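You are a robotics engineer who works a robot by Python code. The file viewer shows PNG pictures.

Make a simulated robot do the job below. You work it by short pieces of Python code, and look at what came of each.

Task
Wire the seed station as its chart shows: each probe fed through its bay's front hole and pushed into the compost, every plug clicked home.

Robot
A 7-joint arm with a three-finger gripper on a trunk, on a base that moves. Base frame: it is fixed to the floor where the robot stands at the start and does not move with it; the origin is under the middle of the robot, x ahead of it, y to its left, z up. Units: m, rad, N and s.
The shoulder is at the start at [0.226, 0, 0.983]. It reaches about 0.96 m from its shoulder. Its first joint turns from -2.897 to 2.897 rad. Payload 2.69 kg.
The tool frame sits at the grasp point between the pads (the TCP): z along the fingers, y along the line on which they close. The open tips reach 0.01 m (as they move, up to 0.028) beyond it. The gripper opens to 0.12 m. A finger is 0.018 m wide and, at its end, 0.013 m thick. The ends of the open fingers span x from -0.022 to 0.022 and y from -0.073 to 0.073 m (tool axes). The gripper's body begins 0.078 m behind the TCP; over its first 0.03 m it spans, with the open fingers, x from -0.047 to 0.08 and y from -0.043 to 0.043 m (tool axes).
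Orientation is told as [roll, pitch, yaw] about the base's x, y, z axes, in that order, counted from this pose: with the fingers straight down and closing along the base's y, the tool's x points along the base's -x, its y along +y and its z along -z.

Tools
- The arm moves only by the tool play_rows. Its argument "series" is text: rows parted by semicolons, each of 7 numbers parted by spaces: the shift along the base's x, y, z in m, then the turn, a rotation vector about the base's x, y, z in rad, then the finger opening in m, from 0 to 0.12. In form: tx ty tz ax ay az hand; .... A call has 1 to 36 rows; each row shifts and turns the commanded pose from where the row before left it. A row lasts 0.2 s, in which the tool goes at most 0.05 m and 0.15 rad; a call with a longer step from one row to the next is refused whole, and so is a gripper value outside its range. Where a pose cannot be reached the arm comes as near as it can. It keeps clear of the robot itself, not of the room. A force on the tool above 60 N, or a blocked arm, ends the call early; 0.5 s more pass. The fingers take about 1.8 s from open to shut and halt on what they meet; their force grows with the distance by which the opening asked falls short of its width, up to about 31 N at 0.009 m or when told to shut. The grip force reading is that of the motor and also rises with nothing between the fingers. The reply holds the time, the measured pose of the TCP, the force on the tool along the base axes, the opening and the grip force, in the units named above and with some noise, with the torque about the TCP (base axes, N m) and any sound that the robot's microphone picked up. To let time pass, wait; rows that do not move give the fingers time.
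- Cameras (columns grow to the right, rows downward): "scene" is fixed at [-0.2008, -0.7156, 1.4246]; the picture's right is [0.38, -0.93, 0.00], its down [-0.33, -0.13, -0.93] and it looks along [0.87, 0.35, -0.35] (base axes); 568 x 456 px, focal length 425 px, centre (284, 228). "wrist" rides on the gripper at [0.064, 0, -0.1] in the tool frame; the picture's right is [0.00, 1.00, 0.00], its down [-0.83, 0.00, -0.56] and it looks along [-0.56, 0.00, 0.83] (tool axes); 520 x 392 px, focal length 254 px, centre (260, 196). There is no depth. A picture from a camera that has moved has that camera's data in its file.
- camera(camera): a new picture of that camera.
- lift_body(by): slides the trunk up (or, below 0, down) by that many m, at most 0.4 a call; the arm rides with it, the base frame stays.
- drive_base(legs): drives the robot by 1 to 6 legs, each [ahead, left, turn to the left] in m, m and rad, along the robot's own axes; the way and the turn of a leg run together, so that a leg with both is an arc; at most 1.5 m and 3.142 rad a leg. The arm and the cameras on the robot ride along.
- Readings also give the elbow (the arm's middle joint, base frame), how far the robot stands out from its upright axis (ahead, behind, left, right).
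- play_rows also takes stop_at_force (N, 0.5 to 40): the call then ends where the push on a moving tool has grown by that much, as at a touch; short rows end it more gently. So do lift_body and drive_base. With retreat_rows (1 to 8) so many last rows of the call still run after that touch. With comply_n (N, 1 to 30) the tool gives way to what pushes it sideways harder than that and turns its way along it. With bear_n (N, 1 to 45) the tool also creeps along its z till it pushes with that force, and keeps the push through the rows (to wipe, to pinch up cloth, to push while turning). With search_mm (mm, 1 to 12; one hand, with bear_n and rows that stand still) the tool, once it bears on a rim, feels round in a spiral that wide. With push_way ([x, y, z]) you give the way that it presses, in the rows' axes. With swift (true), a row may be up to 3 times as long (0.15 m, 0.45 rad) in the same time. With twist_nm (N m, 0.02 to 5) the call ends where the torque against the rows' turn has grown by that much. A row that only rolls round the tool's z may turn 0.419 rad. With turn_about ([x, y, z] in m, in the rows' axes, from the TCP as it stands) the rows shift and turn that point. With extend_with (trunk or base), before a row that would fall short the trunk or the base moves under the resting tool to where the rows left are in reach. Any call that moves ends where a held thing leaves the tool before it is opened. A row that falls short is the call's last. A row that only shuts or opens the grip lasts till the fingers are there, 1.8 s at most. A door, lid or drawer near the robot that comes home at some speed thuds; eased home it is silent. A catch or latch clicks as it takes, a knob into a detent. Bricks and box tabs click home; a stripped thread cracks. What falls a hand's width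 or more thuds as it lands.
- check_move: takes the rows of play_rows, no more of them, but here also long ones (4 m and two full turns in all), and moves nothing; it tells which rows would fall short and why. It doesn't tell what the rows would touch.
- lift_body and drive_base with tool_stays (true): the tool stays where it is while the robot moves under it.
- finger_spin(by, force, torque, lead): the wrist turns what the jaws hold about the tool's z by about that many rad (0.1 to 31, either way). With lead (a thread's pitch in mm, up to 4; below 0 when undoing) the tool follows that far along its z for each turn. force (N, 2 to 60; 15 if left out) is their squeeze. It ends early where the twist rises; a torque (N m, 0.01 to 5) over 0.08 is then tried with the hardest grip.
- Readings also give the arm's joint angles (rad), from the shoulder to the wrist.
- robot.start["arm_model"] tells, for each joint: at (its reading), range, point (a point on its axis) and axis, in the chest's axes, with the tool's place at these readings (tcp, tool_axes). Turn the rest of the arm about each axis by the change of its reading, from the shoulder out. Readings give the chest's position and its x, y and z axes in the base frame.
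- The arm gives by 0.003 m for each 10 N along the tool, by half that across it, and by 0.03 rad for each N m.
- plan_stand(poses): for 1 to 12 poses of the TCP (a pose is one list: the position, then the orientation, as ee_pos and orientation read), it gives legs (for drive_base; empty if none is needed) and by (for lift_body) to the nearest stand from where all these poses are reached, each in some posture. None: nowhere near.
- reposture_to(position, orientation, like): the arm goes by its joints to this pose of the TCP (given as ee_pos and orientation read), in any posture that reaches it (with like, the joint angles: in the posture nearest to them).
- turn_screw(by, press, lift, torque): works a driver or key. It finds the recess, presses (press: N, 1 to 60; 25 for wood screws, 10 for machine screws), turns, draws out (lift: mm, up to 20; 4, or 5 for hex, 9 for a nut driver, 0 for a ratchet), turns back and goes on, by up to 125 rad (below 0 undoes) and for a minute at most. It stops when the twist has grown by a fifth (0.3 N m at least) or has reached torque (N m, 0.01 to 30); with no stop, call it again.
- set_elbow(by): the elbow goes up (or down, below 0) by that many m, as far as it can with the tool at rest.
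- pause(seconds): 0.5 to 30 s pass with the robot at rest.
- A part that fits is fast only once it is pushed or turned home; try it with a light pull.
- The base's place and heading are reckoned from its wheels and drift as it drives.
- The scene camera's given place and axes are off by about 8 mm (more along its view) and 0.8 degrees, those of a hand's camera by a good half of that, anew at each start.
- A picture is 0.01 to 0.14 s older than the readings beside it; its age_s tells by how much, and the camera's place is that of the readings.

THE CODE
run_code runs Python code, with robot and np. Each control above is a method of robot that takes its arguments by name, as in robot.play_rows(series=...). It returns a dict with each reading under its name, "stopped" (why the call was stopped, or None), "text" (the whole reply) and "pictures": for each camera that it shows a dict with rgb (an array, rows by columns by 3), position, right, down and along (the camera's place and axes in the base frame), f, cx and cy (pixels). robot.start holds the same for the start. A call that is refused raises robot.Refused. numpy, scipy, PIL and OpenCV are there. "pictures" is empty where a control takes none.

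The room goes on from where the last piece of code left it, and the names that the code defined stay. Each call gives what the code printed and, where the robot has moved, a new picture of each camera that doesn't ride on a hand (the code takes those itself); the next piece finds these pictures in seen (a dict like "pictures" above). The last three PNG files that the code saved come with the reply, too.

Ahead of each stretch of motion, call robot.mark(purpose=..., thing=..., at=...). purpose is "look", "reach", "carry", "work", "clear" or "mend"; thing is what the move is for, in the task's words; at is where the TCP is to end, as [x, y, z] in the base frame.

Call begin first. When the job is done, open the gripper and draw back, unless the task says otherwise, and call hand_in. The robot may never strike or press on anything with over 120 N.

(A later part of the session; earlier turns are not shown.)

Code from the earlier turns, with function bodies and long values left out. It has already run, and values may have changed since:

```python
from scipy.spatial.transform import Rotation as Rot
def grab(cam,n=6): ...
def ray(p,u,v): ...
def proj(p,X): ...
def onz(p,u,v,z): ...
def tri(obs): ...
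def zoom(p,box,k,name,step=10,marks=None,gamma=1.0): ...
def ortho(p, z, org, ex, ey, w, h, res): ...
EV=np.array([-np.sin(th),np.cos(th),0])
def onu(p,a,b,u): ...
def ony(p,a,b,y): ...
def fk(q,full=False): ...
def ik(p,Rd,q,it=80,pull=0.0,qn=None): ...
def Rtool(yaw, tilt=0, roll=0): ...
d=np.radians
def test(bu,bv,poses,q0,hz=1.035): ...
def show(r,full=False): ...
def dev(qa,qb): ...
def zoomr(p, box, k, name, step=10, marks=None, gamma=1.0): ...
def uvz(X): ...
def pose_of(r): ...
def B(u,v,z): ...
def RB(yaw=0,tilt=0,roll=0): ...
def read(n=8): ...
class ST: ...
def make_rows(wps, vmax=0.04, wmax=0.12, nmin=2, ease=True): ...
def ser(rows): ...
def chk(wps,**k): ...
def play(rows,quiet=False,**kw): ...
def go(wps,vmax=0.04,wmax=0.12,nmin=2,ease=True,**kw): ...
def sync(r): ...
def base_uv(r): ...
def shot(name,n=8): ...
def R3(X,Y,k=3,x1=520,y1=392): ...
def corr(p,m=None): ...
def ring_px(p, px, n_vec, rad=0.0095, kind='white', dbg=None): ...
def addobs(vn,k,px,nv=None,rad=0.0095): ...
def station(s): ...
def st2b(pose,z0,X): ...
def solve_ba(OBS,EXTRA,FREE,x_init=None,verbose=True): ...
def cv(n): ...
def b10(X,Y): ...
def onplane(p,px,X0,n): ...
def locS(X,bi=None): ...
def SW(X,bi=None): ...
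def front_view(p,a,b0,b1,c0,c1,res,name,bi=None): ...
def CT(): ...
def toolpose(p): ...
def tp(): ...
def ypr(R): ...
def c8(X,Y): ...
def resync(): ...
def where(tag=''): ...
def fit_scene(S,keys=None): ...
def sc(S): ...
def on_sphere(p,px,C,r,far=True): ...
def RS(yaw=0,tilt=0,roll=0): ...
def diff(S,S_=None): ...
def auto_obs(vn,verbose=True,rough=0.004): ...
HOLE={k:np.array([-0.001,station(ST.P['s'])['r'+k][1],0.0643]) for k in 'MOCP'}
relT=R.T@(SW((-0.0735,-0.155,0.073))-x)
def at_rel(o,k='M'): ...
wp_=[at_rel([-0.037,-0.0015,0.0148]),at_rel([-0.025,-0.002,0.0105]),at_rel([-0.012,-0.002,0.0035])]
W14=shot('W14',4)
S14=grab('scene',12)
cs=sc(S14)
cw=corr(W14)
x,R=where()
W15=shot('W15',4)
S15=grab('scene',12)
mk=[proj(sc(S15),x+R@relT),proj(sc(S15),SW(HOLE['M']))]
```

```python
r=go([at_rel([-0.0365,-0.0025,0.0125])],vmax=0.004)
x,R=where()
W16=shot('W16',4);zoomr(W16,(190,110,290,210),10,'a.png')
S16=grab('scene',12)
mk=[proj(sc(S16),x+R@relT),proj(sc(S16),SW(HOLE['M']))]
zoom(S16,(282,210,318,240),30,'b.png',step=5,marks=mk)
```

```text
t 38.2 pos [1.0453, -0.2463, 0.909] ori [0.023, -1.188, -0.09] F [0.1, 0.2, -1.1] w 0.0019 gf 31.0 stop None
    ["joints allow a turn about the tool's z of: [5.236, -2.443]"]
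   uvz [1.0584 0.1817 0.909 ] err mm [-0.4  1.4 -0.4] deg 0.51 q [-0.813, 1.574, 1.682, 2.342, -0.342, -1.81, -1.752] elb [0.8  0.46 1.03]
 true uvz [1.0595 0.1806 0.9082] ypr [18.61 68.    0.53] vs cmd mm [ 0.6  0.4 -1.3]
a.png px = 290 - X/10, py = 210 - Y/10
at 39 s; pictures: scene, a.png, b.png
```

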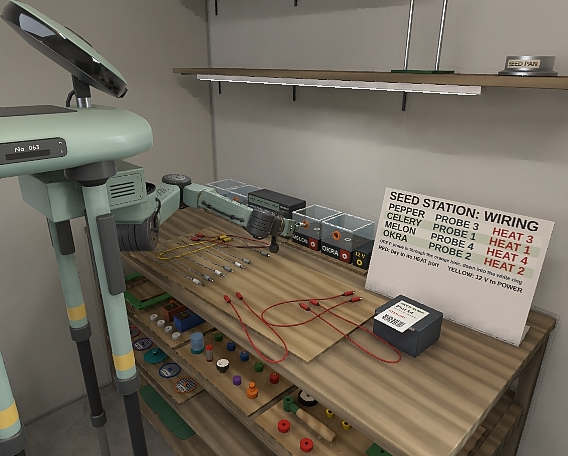

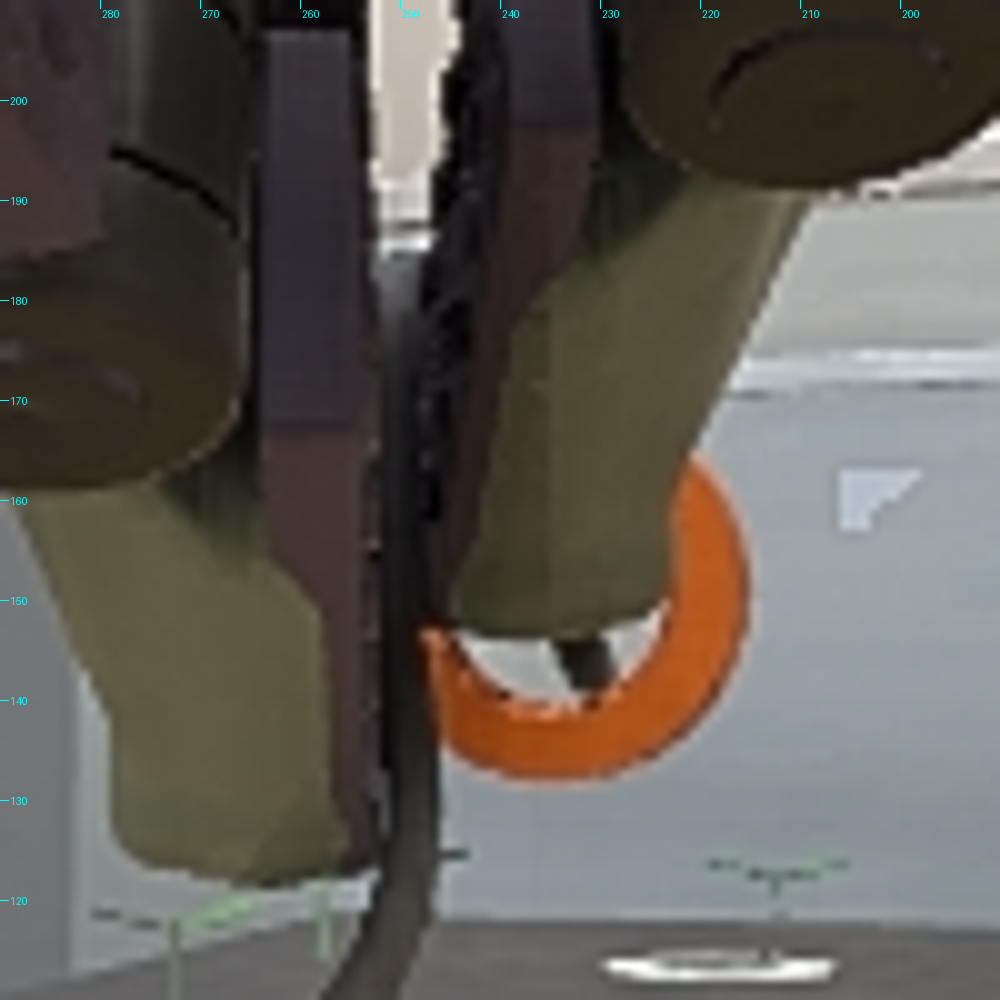

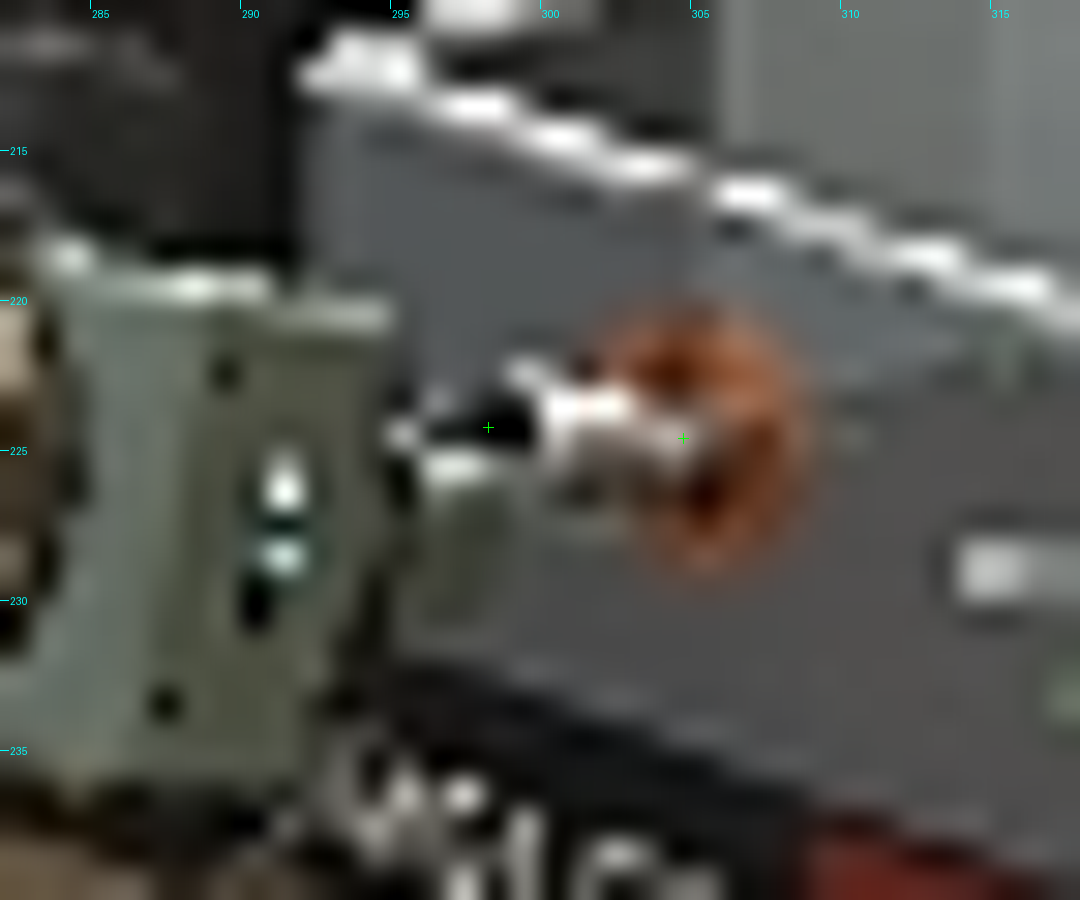

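```python
robot.mark(purpose='carry',thing='MELON probe, through the front hole',at=at_rel([0.008,0,0])[0].tolist())
r=go([at_rel([-0.034,-0.003,0.0115]),at_rel([-0.027,-0.003,0.0112]),at_rel([-0.022,-0.003,0.004])],vmax=0.004)
x,R=where()
W17=shot('W17',4);zoomr(W17,(190,110,290,210),10,'a.png')
S17=grab('scene',12)
mk=[proj(sc(S17),x+R@relT),proj(sc(S17),SW(HOLE['M']))]
zoom(S17,(282,210,318,240),30,'b.png',step=5,marks=mk)
```

```text
t 40.2 pos [1.0569, -0.2514, 0.9019] ori [0.021, -1.192, -0.087] F [-0.4, 0.5, 1.3] w 0.0019 gf 31.0 stop None
    ["joints allow a turn about the tool's z of: [5.236, -2.443]"]
   uvz [1.0711 0.1815 0.9019] err mm [-2.2  1.7  1. ] deg 0.54 q [-0.806, 1.581, 1.696, 2.3, -0.339, -1.772, -1.756] elb [0.81 0.46 1.03]
 true uvz [1.0728 0.1801 0.9011] ypr [18.73 68.03  0.58] vs cmd mm [-0.5  0.3  0.2]
a.png px = 290 - X/10, py = 210 - Y/10
at 40 s; pictures: scene, a.png, b.png
```

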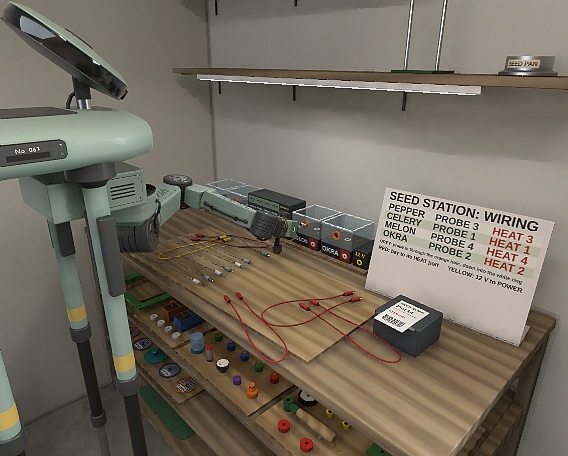

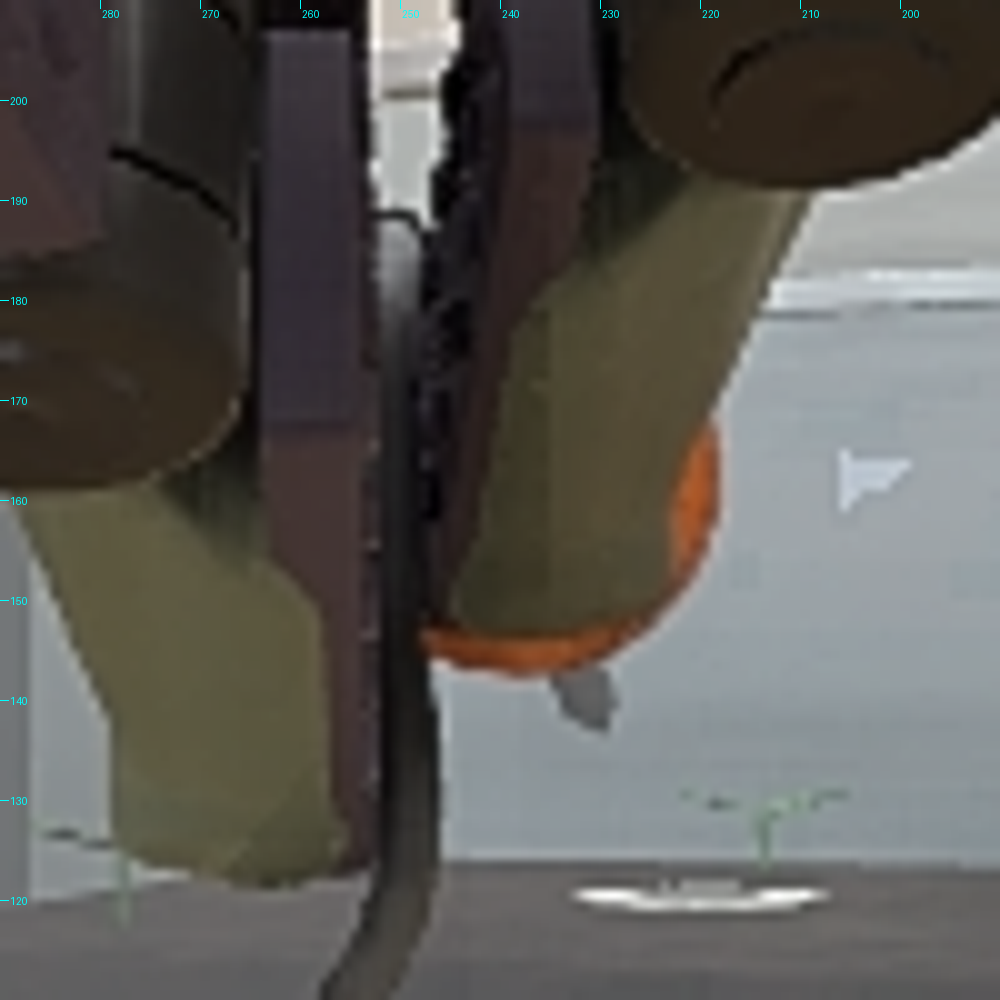

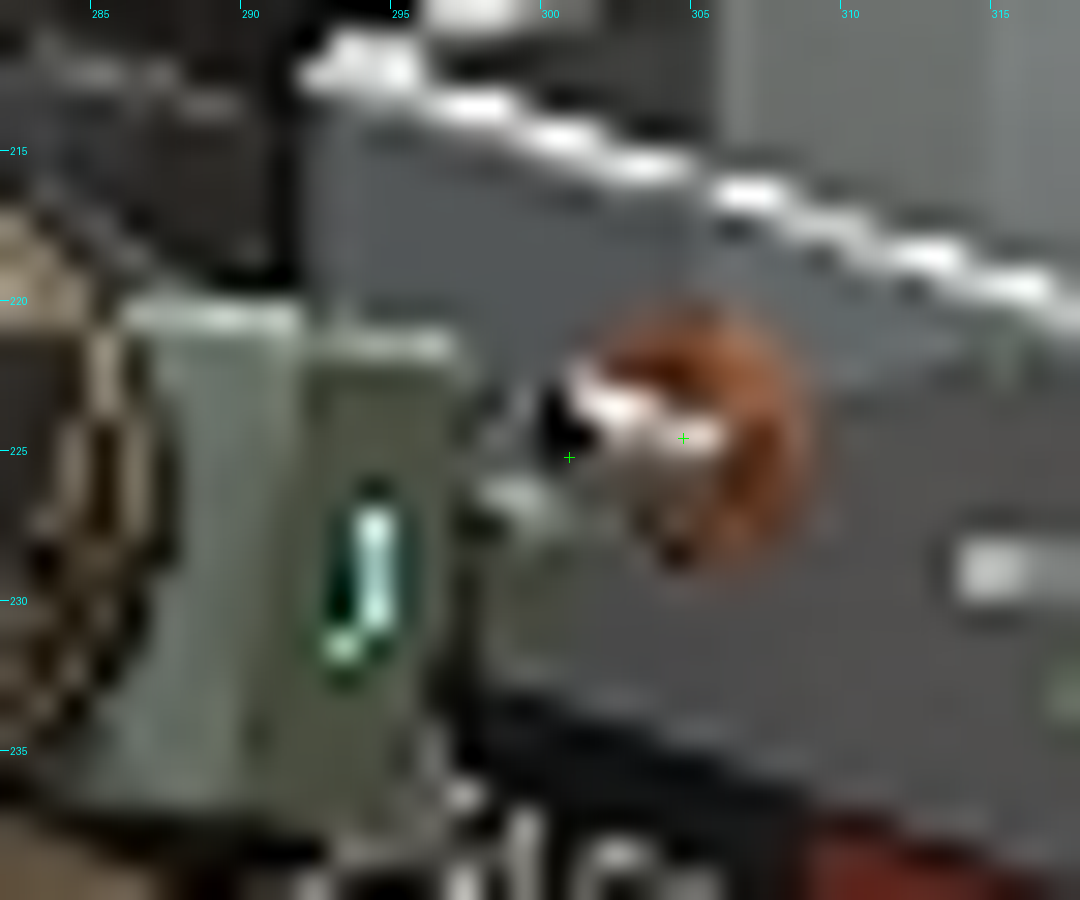

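```python
def probe_pose(W,S,relw,rels,tipw):
    cs=sc(S);cw=corr(W);x,R=toolpose(W)
    a,e=tri([(cw,*relw),(cs,*rels)]);tip=on_sphere(cw,tipw,a,0.06);A=locS(a);T=locS(tip);dv=(T-A)/0.06
    dn=np.array([dv[2],0,-dv[0]])
    print('rel',A,'e',round(e[0],4),'tool',R.T@(a-x),'tip',T,'slope %.1f yaw %.1f'%(np.degrees(np.arcsin(-dv[2])),np.degrees(np.arctan2(dv[1],dv[0]))),'\n shoulder',A+.035*dv,'low corner',A+.035*dv+.006*dn,'top corner',A+.035*dv-.006*dn)
probe_pose(W17,S17,(250.5,185.5),(299.9,223.7),(229.5,137))
probe_pose(W14,S14,(251,197.5),(300.9,222),(235,131))
probe_pose(W15,S15,(249,176),(297.9,221.6),(229.3,143.3))
probe_pose(W16,S16,(249,176),(297.9,223.9),(229.3,139.5))
```

```text
rel [-0.0279 -0.1529  0.0752] e 0.0004 tool [-0.0199 -0.0011  0.0314] tip [ 0.0243 -0.1533  0.0456] slope 29.5 yaw -0.5 
 shoulder [ 0.0025 -0.1532  0.058 ] low corner [-0.0004 -0.1532  0.0527] top corner [ 0.0055 -0.1532  0.0632]
rel [-0.0231 -0.1532  0.0802] e 0.0002 tool [-0.024  -0.0005  0.0242] tip [ 0.0213 -0.151   0.0399] slope 42.1 yaw 2.7 
 shoulder [ 0.0028 -0.1519  0.0567] low corner [-0.0012 -0.1519  0.0522] top corner [ 0.0068 -0.1519  0.0611]
rel [-0.0349 -0.1496  0.084 ] e 0.0005 tool [-0.0182 -0.0024  0.0404] tip [ 0.0218 -0.1491  0.0643] slope 19.2 yaw 0.5 
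 shoulder [-0.0018 -0.1493  0.0725] low corner [-0.0038 -0.1493  0.0668] top corner [ 0.0001 -0.1493  0.0782]
rel [-0.0373 -0.1522  0.0768] e 0.0004 tool [-0.0163 -0.0021  0.037 ] tip [ 0.0184 -0.1517  0.0545] slope 21.8 yaw 0.5 
 shoulder [-0.0048 -0.1519  0.0638] low corner [-0.007  -0.1519  0.0582] top corner [-0.0026 -0.1519  0.0693]
at 40 s; pictures: none, as the robot has not moved
```

```python
resync()
Rg=RS(12,50);relT=np.array([-0.022,-0.001,0.030])
wp_=[at_rel([-0.031,-0.0005,-0.003])];chk(wp_)
r=go(wp_,vmax=0.005,wmax=0.05)
x,R=where()
W18=shot('W18',4);zoomr(W18,(200,130,300,230),10,'a.png')
S18=grab('scene',12)
mk=[proj(sc(S18),x+R@relT),proj(sc(S18),SW(HOLE['M']))]
zoom(S18,(282,210,318,240),30,'b.png',step=5,marks=mk)
```

```text
every row is in reach
t 42.2 pos [1.0534, -0.2462, 0.8954] ori [0.004, -0.871, -0.197] F [0.4, -0.1, -0.1] w 0.0019 gf 31.4 stop None
    ["joints allow a turn about the tool's z of: [4.887, -2.793]"]
   uvz [1.0659 0.185  0.8954] err mm [-1.2  0.2 -0.9] deg 0.32 q [-0.915, 1.56, 1.515, 2.265, -0.728, -1.592, -1.522] elb [0.78 0.49 1.03]
 true uvz [1.0664 0.1854 0.8966] ypr [12.16 49.87 -0.07] vs cmd mm [-0.7  0.6  0.2]
a.png px = 300 - X/10, py = 230 - Y/10
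at 42 s; pictures: scene, a.png, b.png
```

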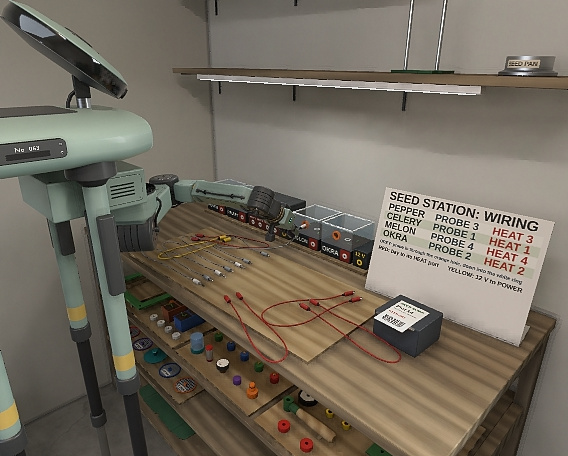

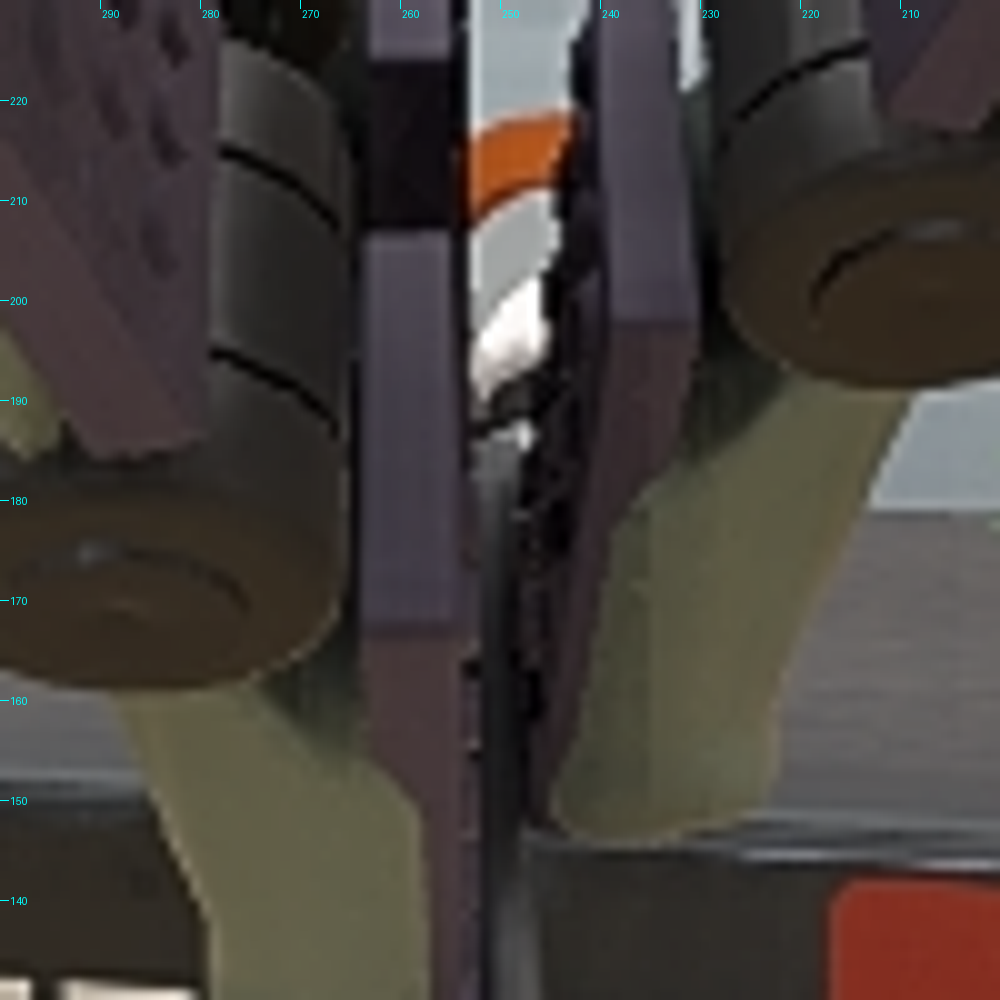

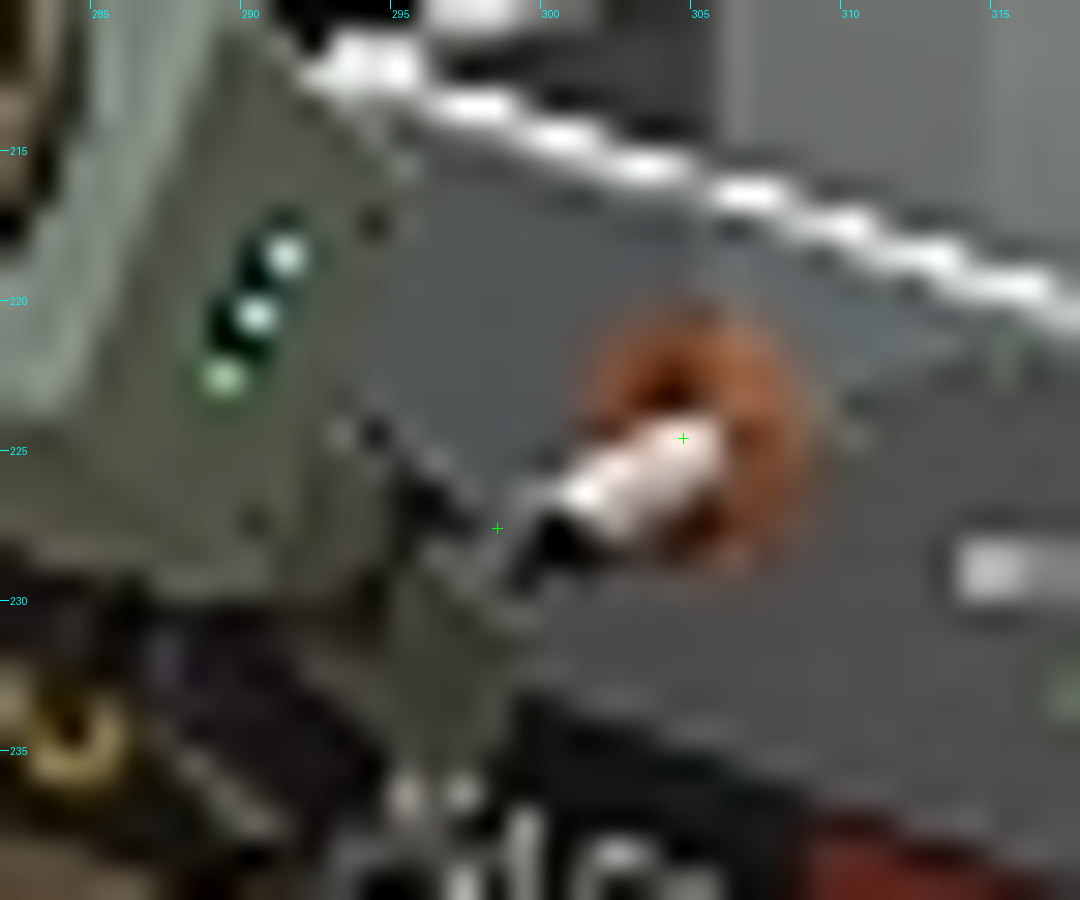

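```python
a,e=tri([(corr(W18),249,184),(sc(S18),299.7,228.4)]);print(locS(a),e,R.T@(a-x))
print('front',locS(onplane(sc(S18),(305.6,224.8),SW((0,-0.152,0)),EV)))
r=go([at_rel([-0.016,-0.0005,-0.002])],vmax=0.004)
x,R=where()
W19=shot('W19',4);zoomr(W19,(200,130,300,230),10,'a.png')
S19=grab('scene',12)
mk=[proj(sc(S19),x+R@relT),proj(sc(S19),SW(HOLE['M']))]
zoom(S19,(286,210,322,240),30,'b.png',step=5,marks=mk)
```

```text
[-0.0267 -0.1516  0.0571] [0.00023731836588113643, 0.00023731836588110312] [-0.0225 -0.002   0.0373]
front [ 0.0032 -0.152   0.0625]
t 43.7 pos [1.0663, -0.2519, 0.8972] ori [0.003, -0.873, -0.199] F [-0.8, 0.9, -0.6] w 0.0019 gf 31.3 stop None
    ["joints allow a turn about the tool's z of: [4.887, -2.793]"]
   uvz [1.08   0.1848 0.8972] err mm [-2.1 -0.  -0.1] deg 0.44 q [-0.899, 1.557, 1.511, 2.218, -0.724, -1.571, -1.496] elb [0.78 0.49 1.03]
 true uvz [1.0816 0.1844 0.897 ] ypr [12.11 49.92 -0.12] vs cmd mm [-0.5 -0.4 -0.4]
a.png px = 300 - X/10, py = 230 - Y/10
at 44 s; pictures: scene, a.png, b.png
```

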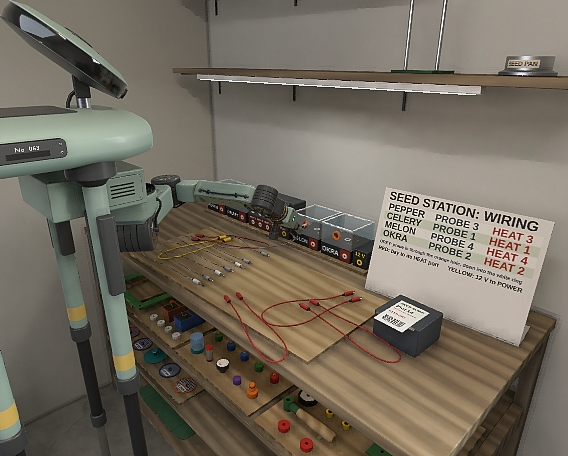

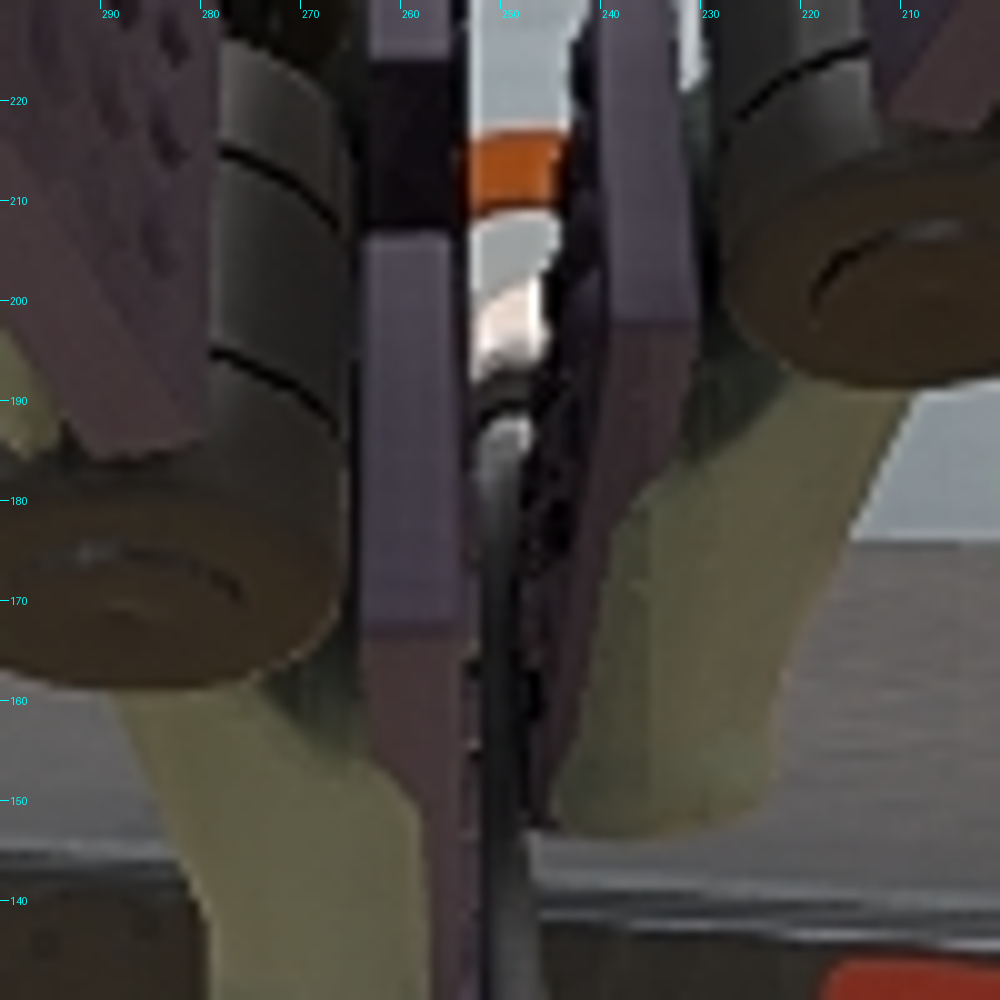

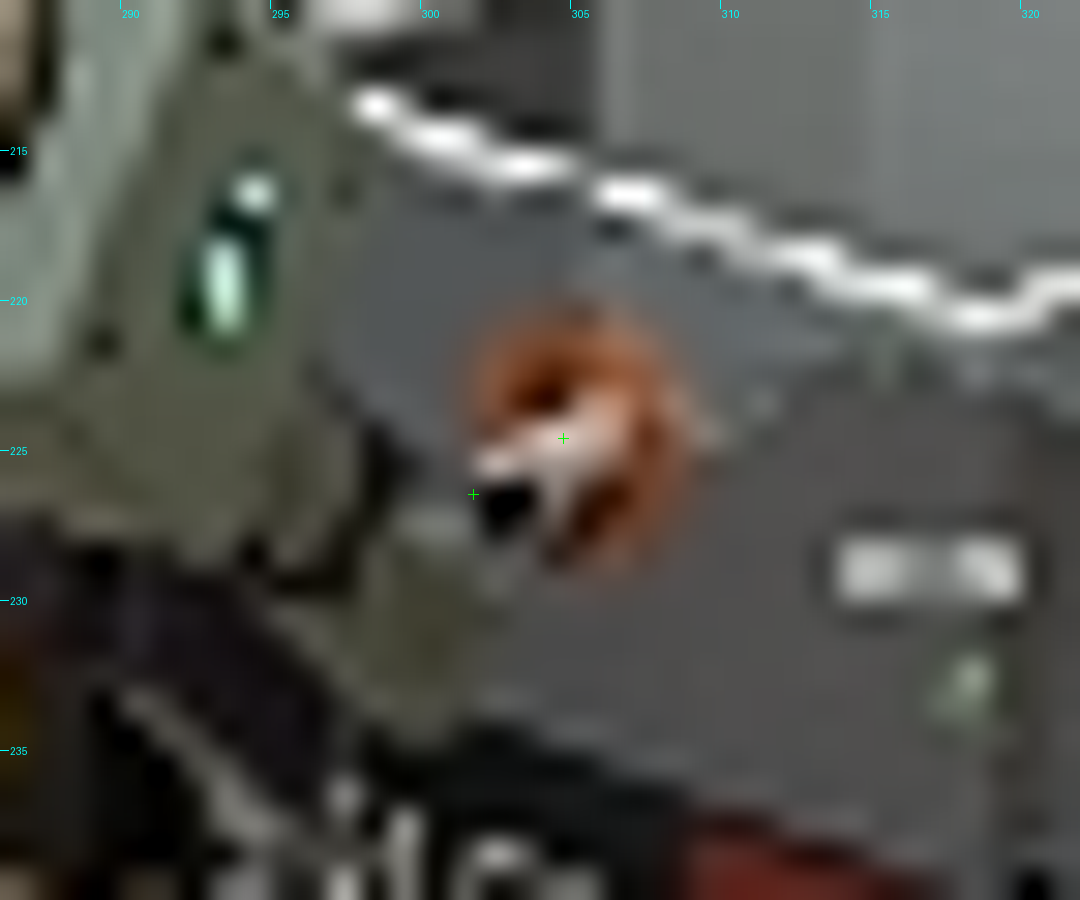

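```python
r=go([at_rel([0.002,-0.0005,-0.001])],vmax=0.005,stop_at_force=3)
x,R=where()
S20=grab('scene',8);zoom(S20,(286,210,322,240),30,'a.png',step=5)
r=play([[0,0,0,0,0,0,0.016],[0,0,0,0,0,0,0.016]])
W21=shot('W21',4);zoomr(W21,(170,80,330,240),7,'b.png')
S21=grab('scene',8);zoom(S21,(276,205,330,250),20,'c.png',step=5)
```

```text
t 45.3 pos [1.0849, -0.2578, 0.8981] ori [0.004, -0.873, -0.199] F [-0.6, -0.3, 0.2] w 0.0019 gf 31.3 stop None
    ["joints allow a turn about the tool's z of: [4.887, -4.363]"]
   uvz [1.0994 0.1866 0.8981] err mm [-0.7  1.7 -0.2] deg 0.41 q [-0.878, 1.562, 1.517, 2.159, -0.726, -1.538, -1.473] elb [0.79 0.48 1.03]
 true uvz [1.1008 0.1854 0.8972] ypr [12.03 49.92 -0.05] vs cmd mm [ 0.7  0.5 -1.2]
t 46.1 pos [1.0849, -0.2579, 0.8982] ori [0.004, -0.873, -0.199] F [0.2, 0.5, 0.2] w 0.0159 gf 0.1 stop None
    ['mean force: [-0.19, -0.08, 0.24]', "joints allow a turn about the tool's z of: [4.887, -4.363]"]
   uvz [1.0994 0.1865 0.8982] err mm [-0.7  1.6 -0.1] deg 0.41 q [-0.878, 1.562, 1.517, 2.159, -0.724, -1.538, -1.475] elb [0.79 0.48 1.03]
b.png px = 330 - X/7, py = 240 - Y/7
at 46 s; pictures: scene, a.png, b.png, c.png
```

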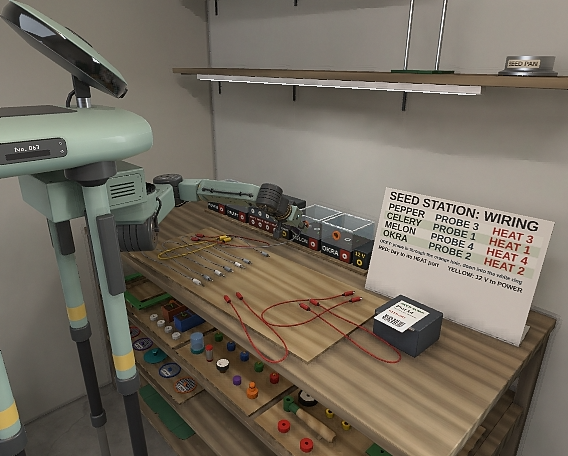

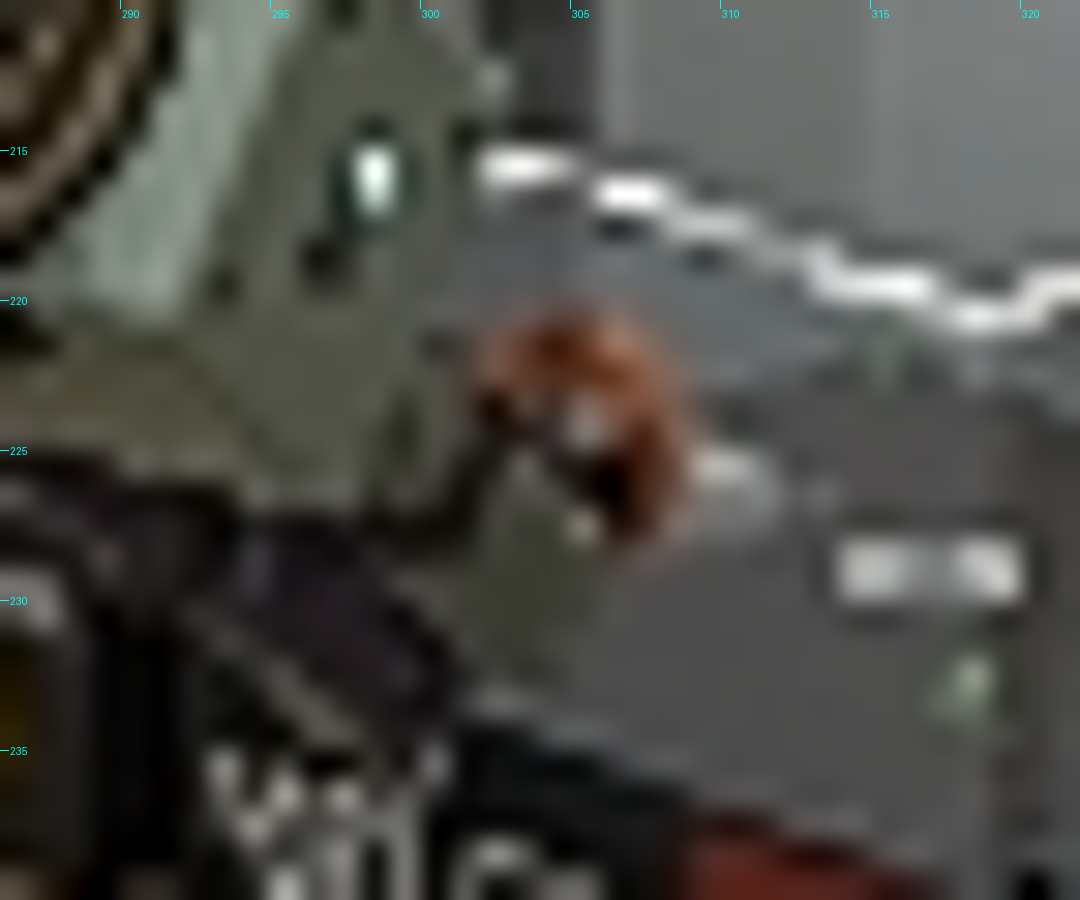

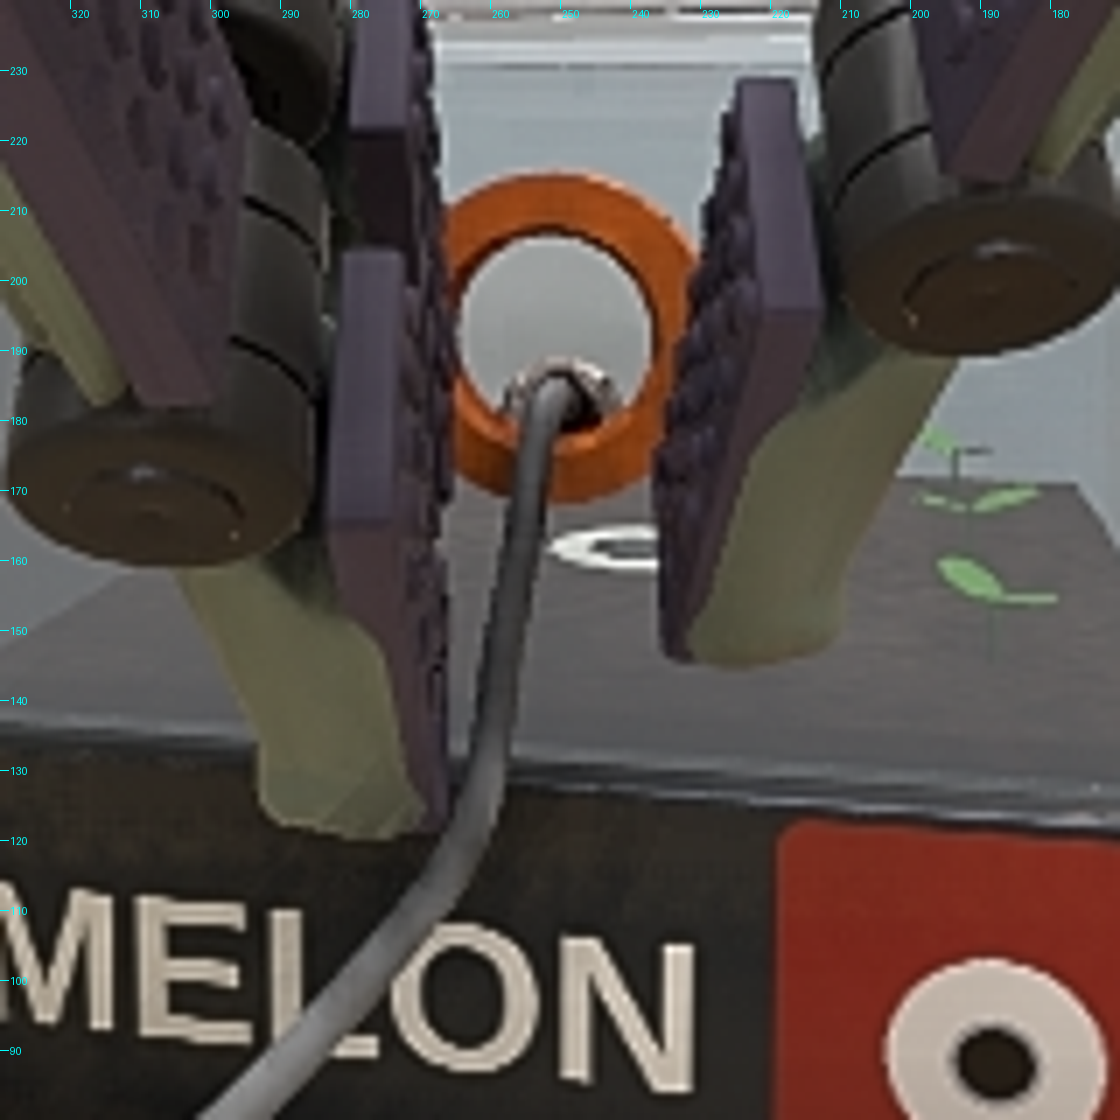

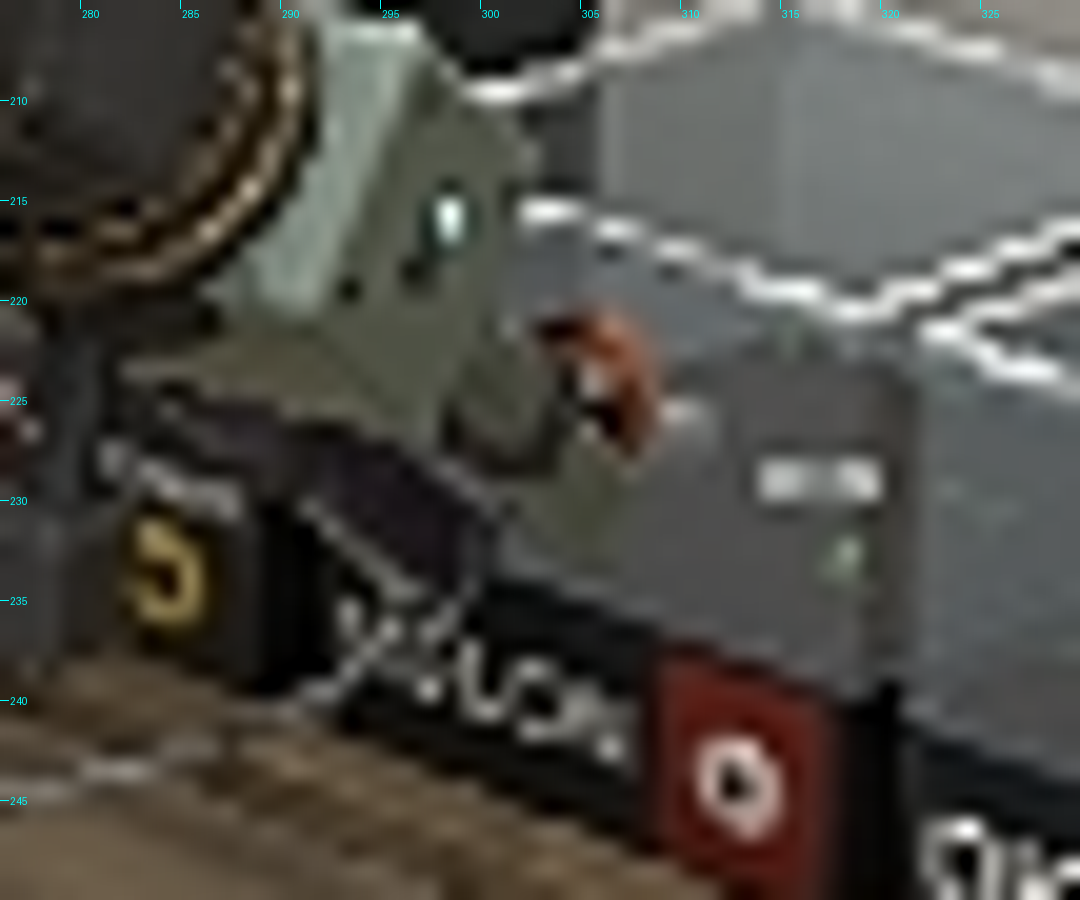

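```python
x,R=toolpose(W21);cw=corr(W21);cs=sc(S21)
def w7(X,Y): return np.array([330-X/7,240-Y/7])
curve=np.array([w7(*a) for a in [(552,390),(535,450),(520,560),(497,700),(478,820),(435,905),(340,1005),(220,1118)]])
def curve_tri(cw,curve,cs,px):
    best=None
    for i in range(len(curve)-1):
        for s in np.linspace(0,1,15):
            q=curve[i]*(1-s)+curve[i+1]*s;X,e=tri([(cw,*q),(cs,*px)])
            if best is None or e[0]<best[1]: best=(X,e[0],q)
    return best
for a in [(470,595),(437,628),(380,665),(315,697)]:
    X,e,q=curve_tri(cw,curve,cs,(276+a[0]/20,205+a[1]/20));print(locS(X),'tool',R.T@(X-x),round(e,4),q)
print('body front',locS(onplane(sc(S20),(311.3,226.6),SW((0,-0.15,0)),EV)))
zoomr(W21,(100,0,420,200),5,'a.png')
```

```text
[-0.0261 -0.1509  0.0326] tool [0.018  0.0058 0.0285] 0.0001 [261.1327 126.5306]
[-0.0329 -0.1496  0.0281] tool [0.0256 0.0085 0.0264] 0.0001 [266.5408 113.3163]
[-0.0398 -0.1426  0.0209] tool [0.0345 0.0167 0.027 ] 0.0 [283.8776  94.1224]
[-0.0517 -0.1392  0.0187] tool [0.0432 0.0225 0.0201] 0.0014 [298.5714  80.2857]
body front [ 0.0362 -0.1501  0.0464]
a.png px = 420 - X/5, py = 200 - Y/5
at 46 s; pictures: a.png
```

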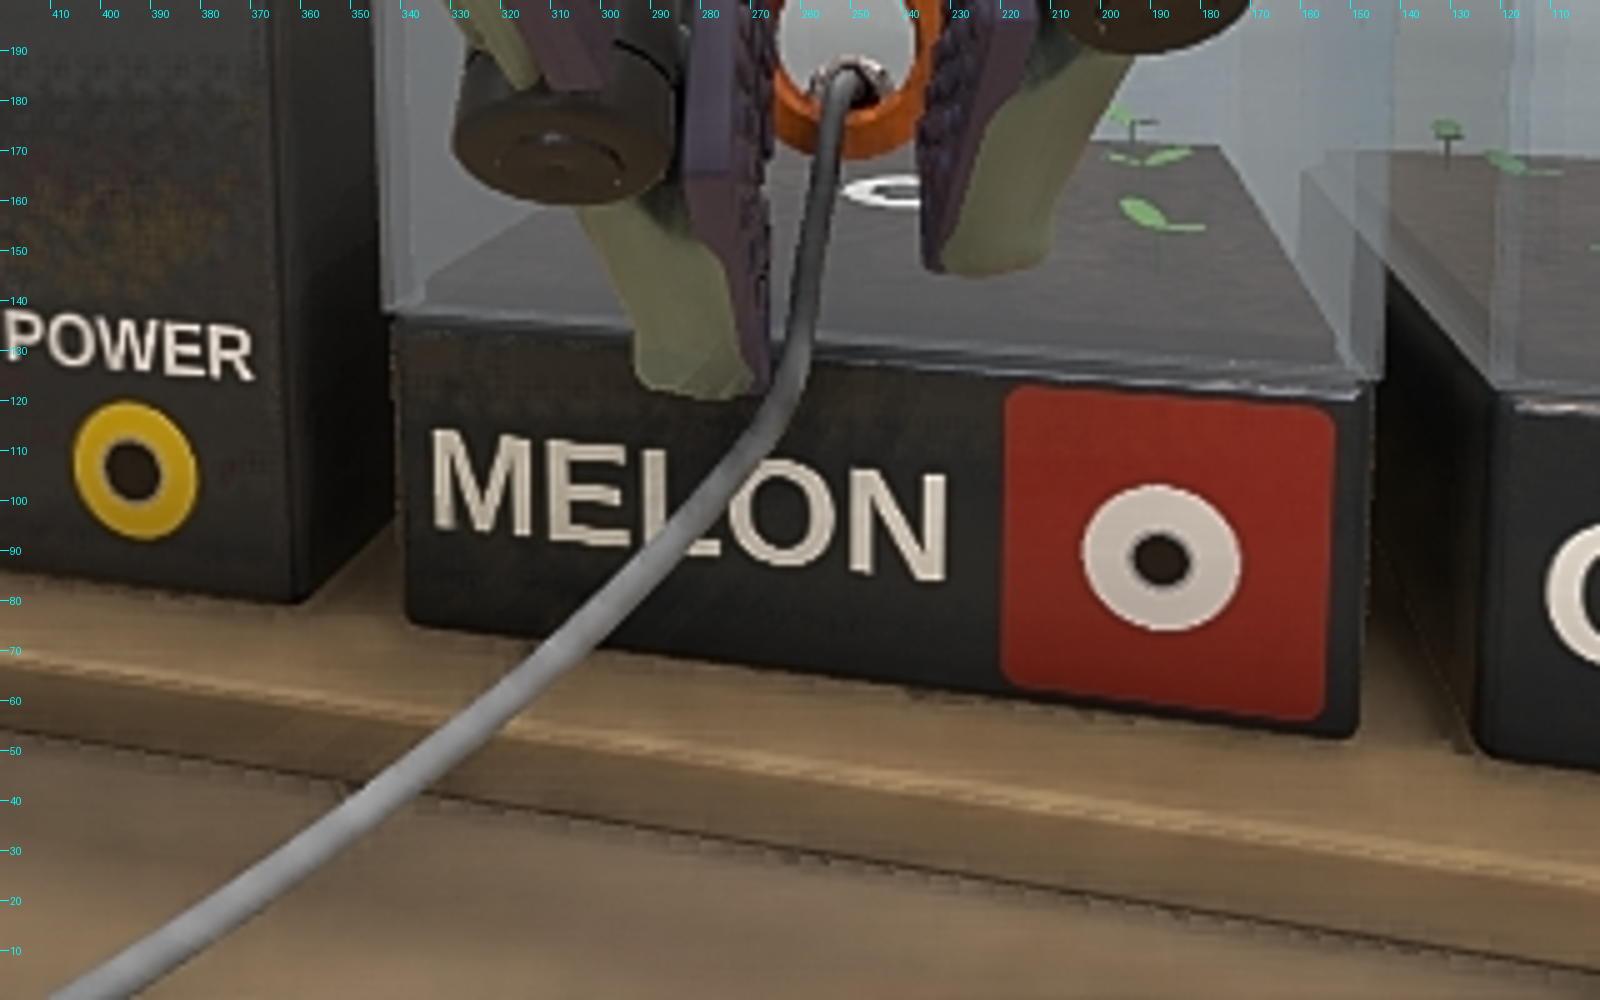

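```python
resync();x,R=tp()
Rn=R@Rot.from_euler('z',d(22)).as_matrix();pn=x+R@np.array([0.027,0.0100,0.027])-Rn@np.array([0,0,0.0185])
print(ypr(Rn))
robot.mark(purpose='reach',thing="MELON probe's cable",at=pn.tolist())
r=go([(pn,Rn,0.02)],vmax=0.01,wmax=0.1)
W22=shot('W22',3);zoomr(W22,(170,80,330,240),6,'a.png')
r=play([[0,0,0,0,0,0,0.0]]*2)
W23=shot('W23',3);zoomr(W23,(170,80,330,240),6,'b.png')
```

```text
[-20.09  45.23  23.96]
t 48.0 pos [1.076, -0.2472, 0.8713] ori [0.42, -0.788, -0.756] F [-0.2, 0.3, 1.3] w 0.0201 gf 0.1 stop None
    ["joints allow a turn about the tool's z of: [4.538, -3.142]"]
   uvz [1.0871 0.1929 0.8713] err mm [-1.   0.   0.1] deg 0.19 q [-0.915, 1.653, 1.63, 2.208, -0.726, -1.449, -1.211] elb [0.78 0.49 1.06]
a.png px = 330 - X/6, py = 240 - Y/6
t 49.0 pos [1.076, -0.2471, 0.8712] ori [0.42, -0.788, -0.755] F [0.8, 0.1, -0.3] w 0.0 gf 25.1 stop None
    ['mean force: [-0.2, 0.02, 0.1]', "joints allow a turn about the tool's z of: [4.538, -3.142]"]
   uvz [1.087  0.193  0.8712] err mm [-1.   0.1  0. ] deg 0.14 q [-0.913, 1.653, 1.63, 2.208, -0.726, -1.45, -1.211] elb [0.78 0.49 1.06]
b.png px = 330 - X/6, py = 240 - Y/6
at 49 s; pictures: scene, a.png, b.png
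```

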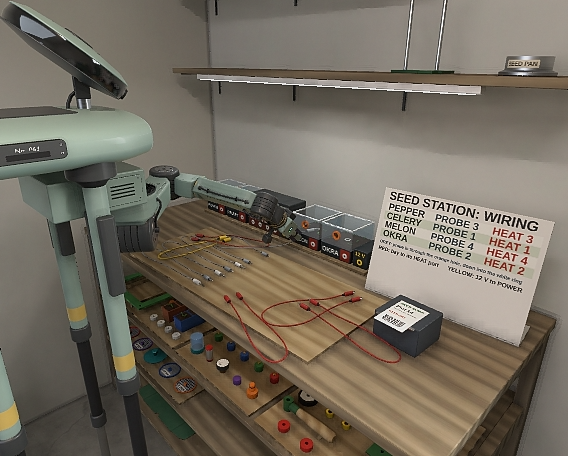

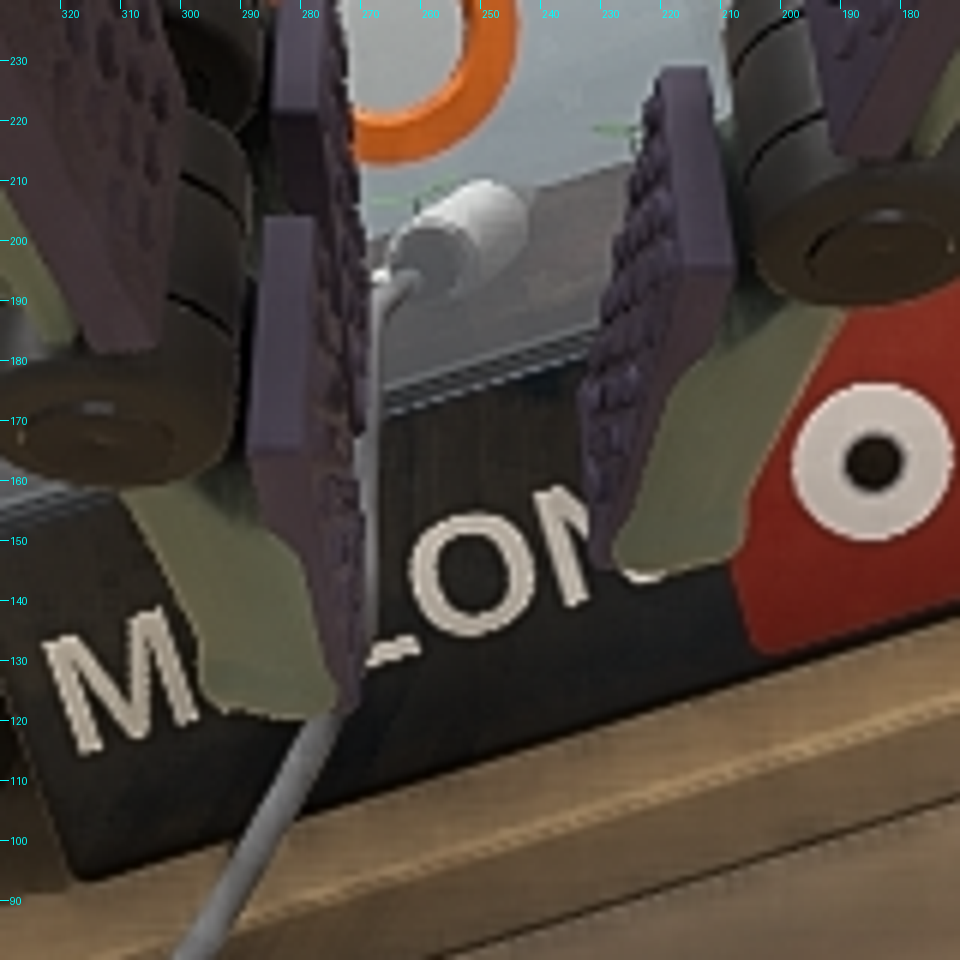

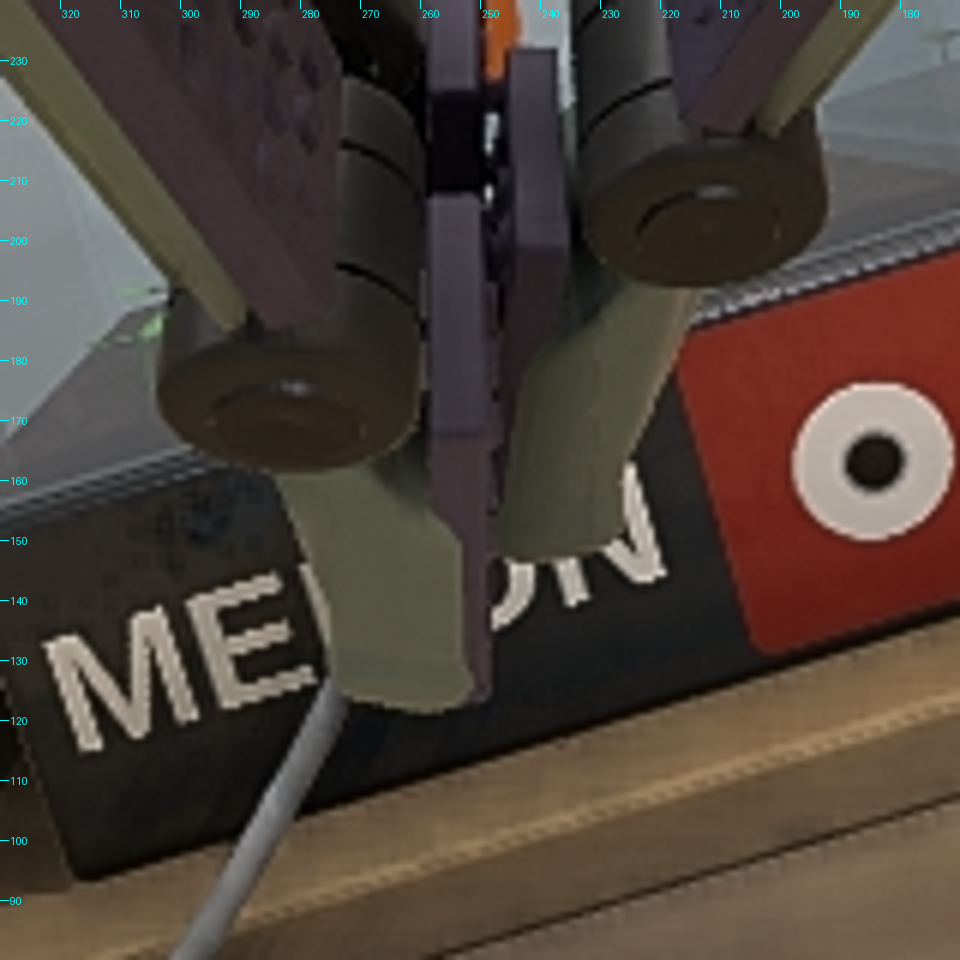

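```python
S23=grab('scene',12);zoom(S23,(270,205,330,255),18,'c.png',step=5)
zoomr(W22,(220,150,310,270),9,'a.png',gamma=.7)
zoomr(W23,(100,0,420,300),4,'b.png')
```

```text
a.png px = 310 - X/9, py = 270 - Y/9
b.png px = 420 - X/4, py = 300 - Y/4
at 49 s; pictures: c.png, a.png, b.png
```

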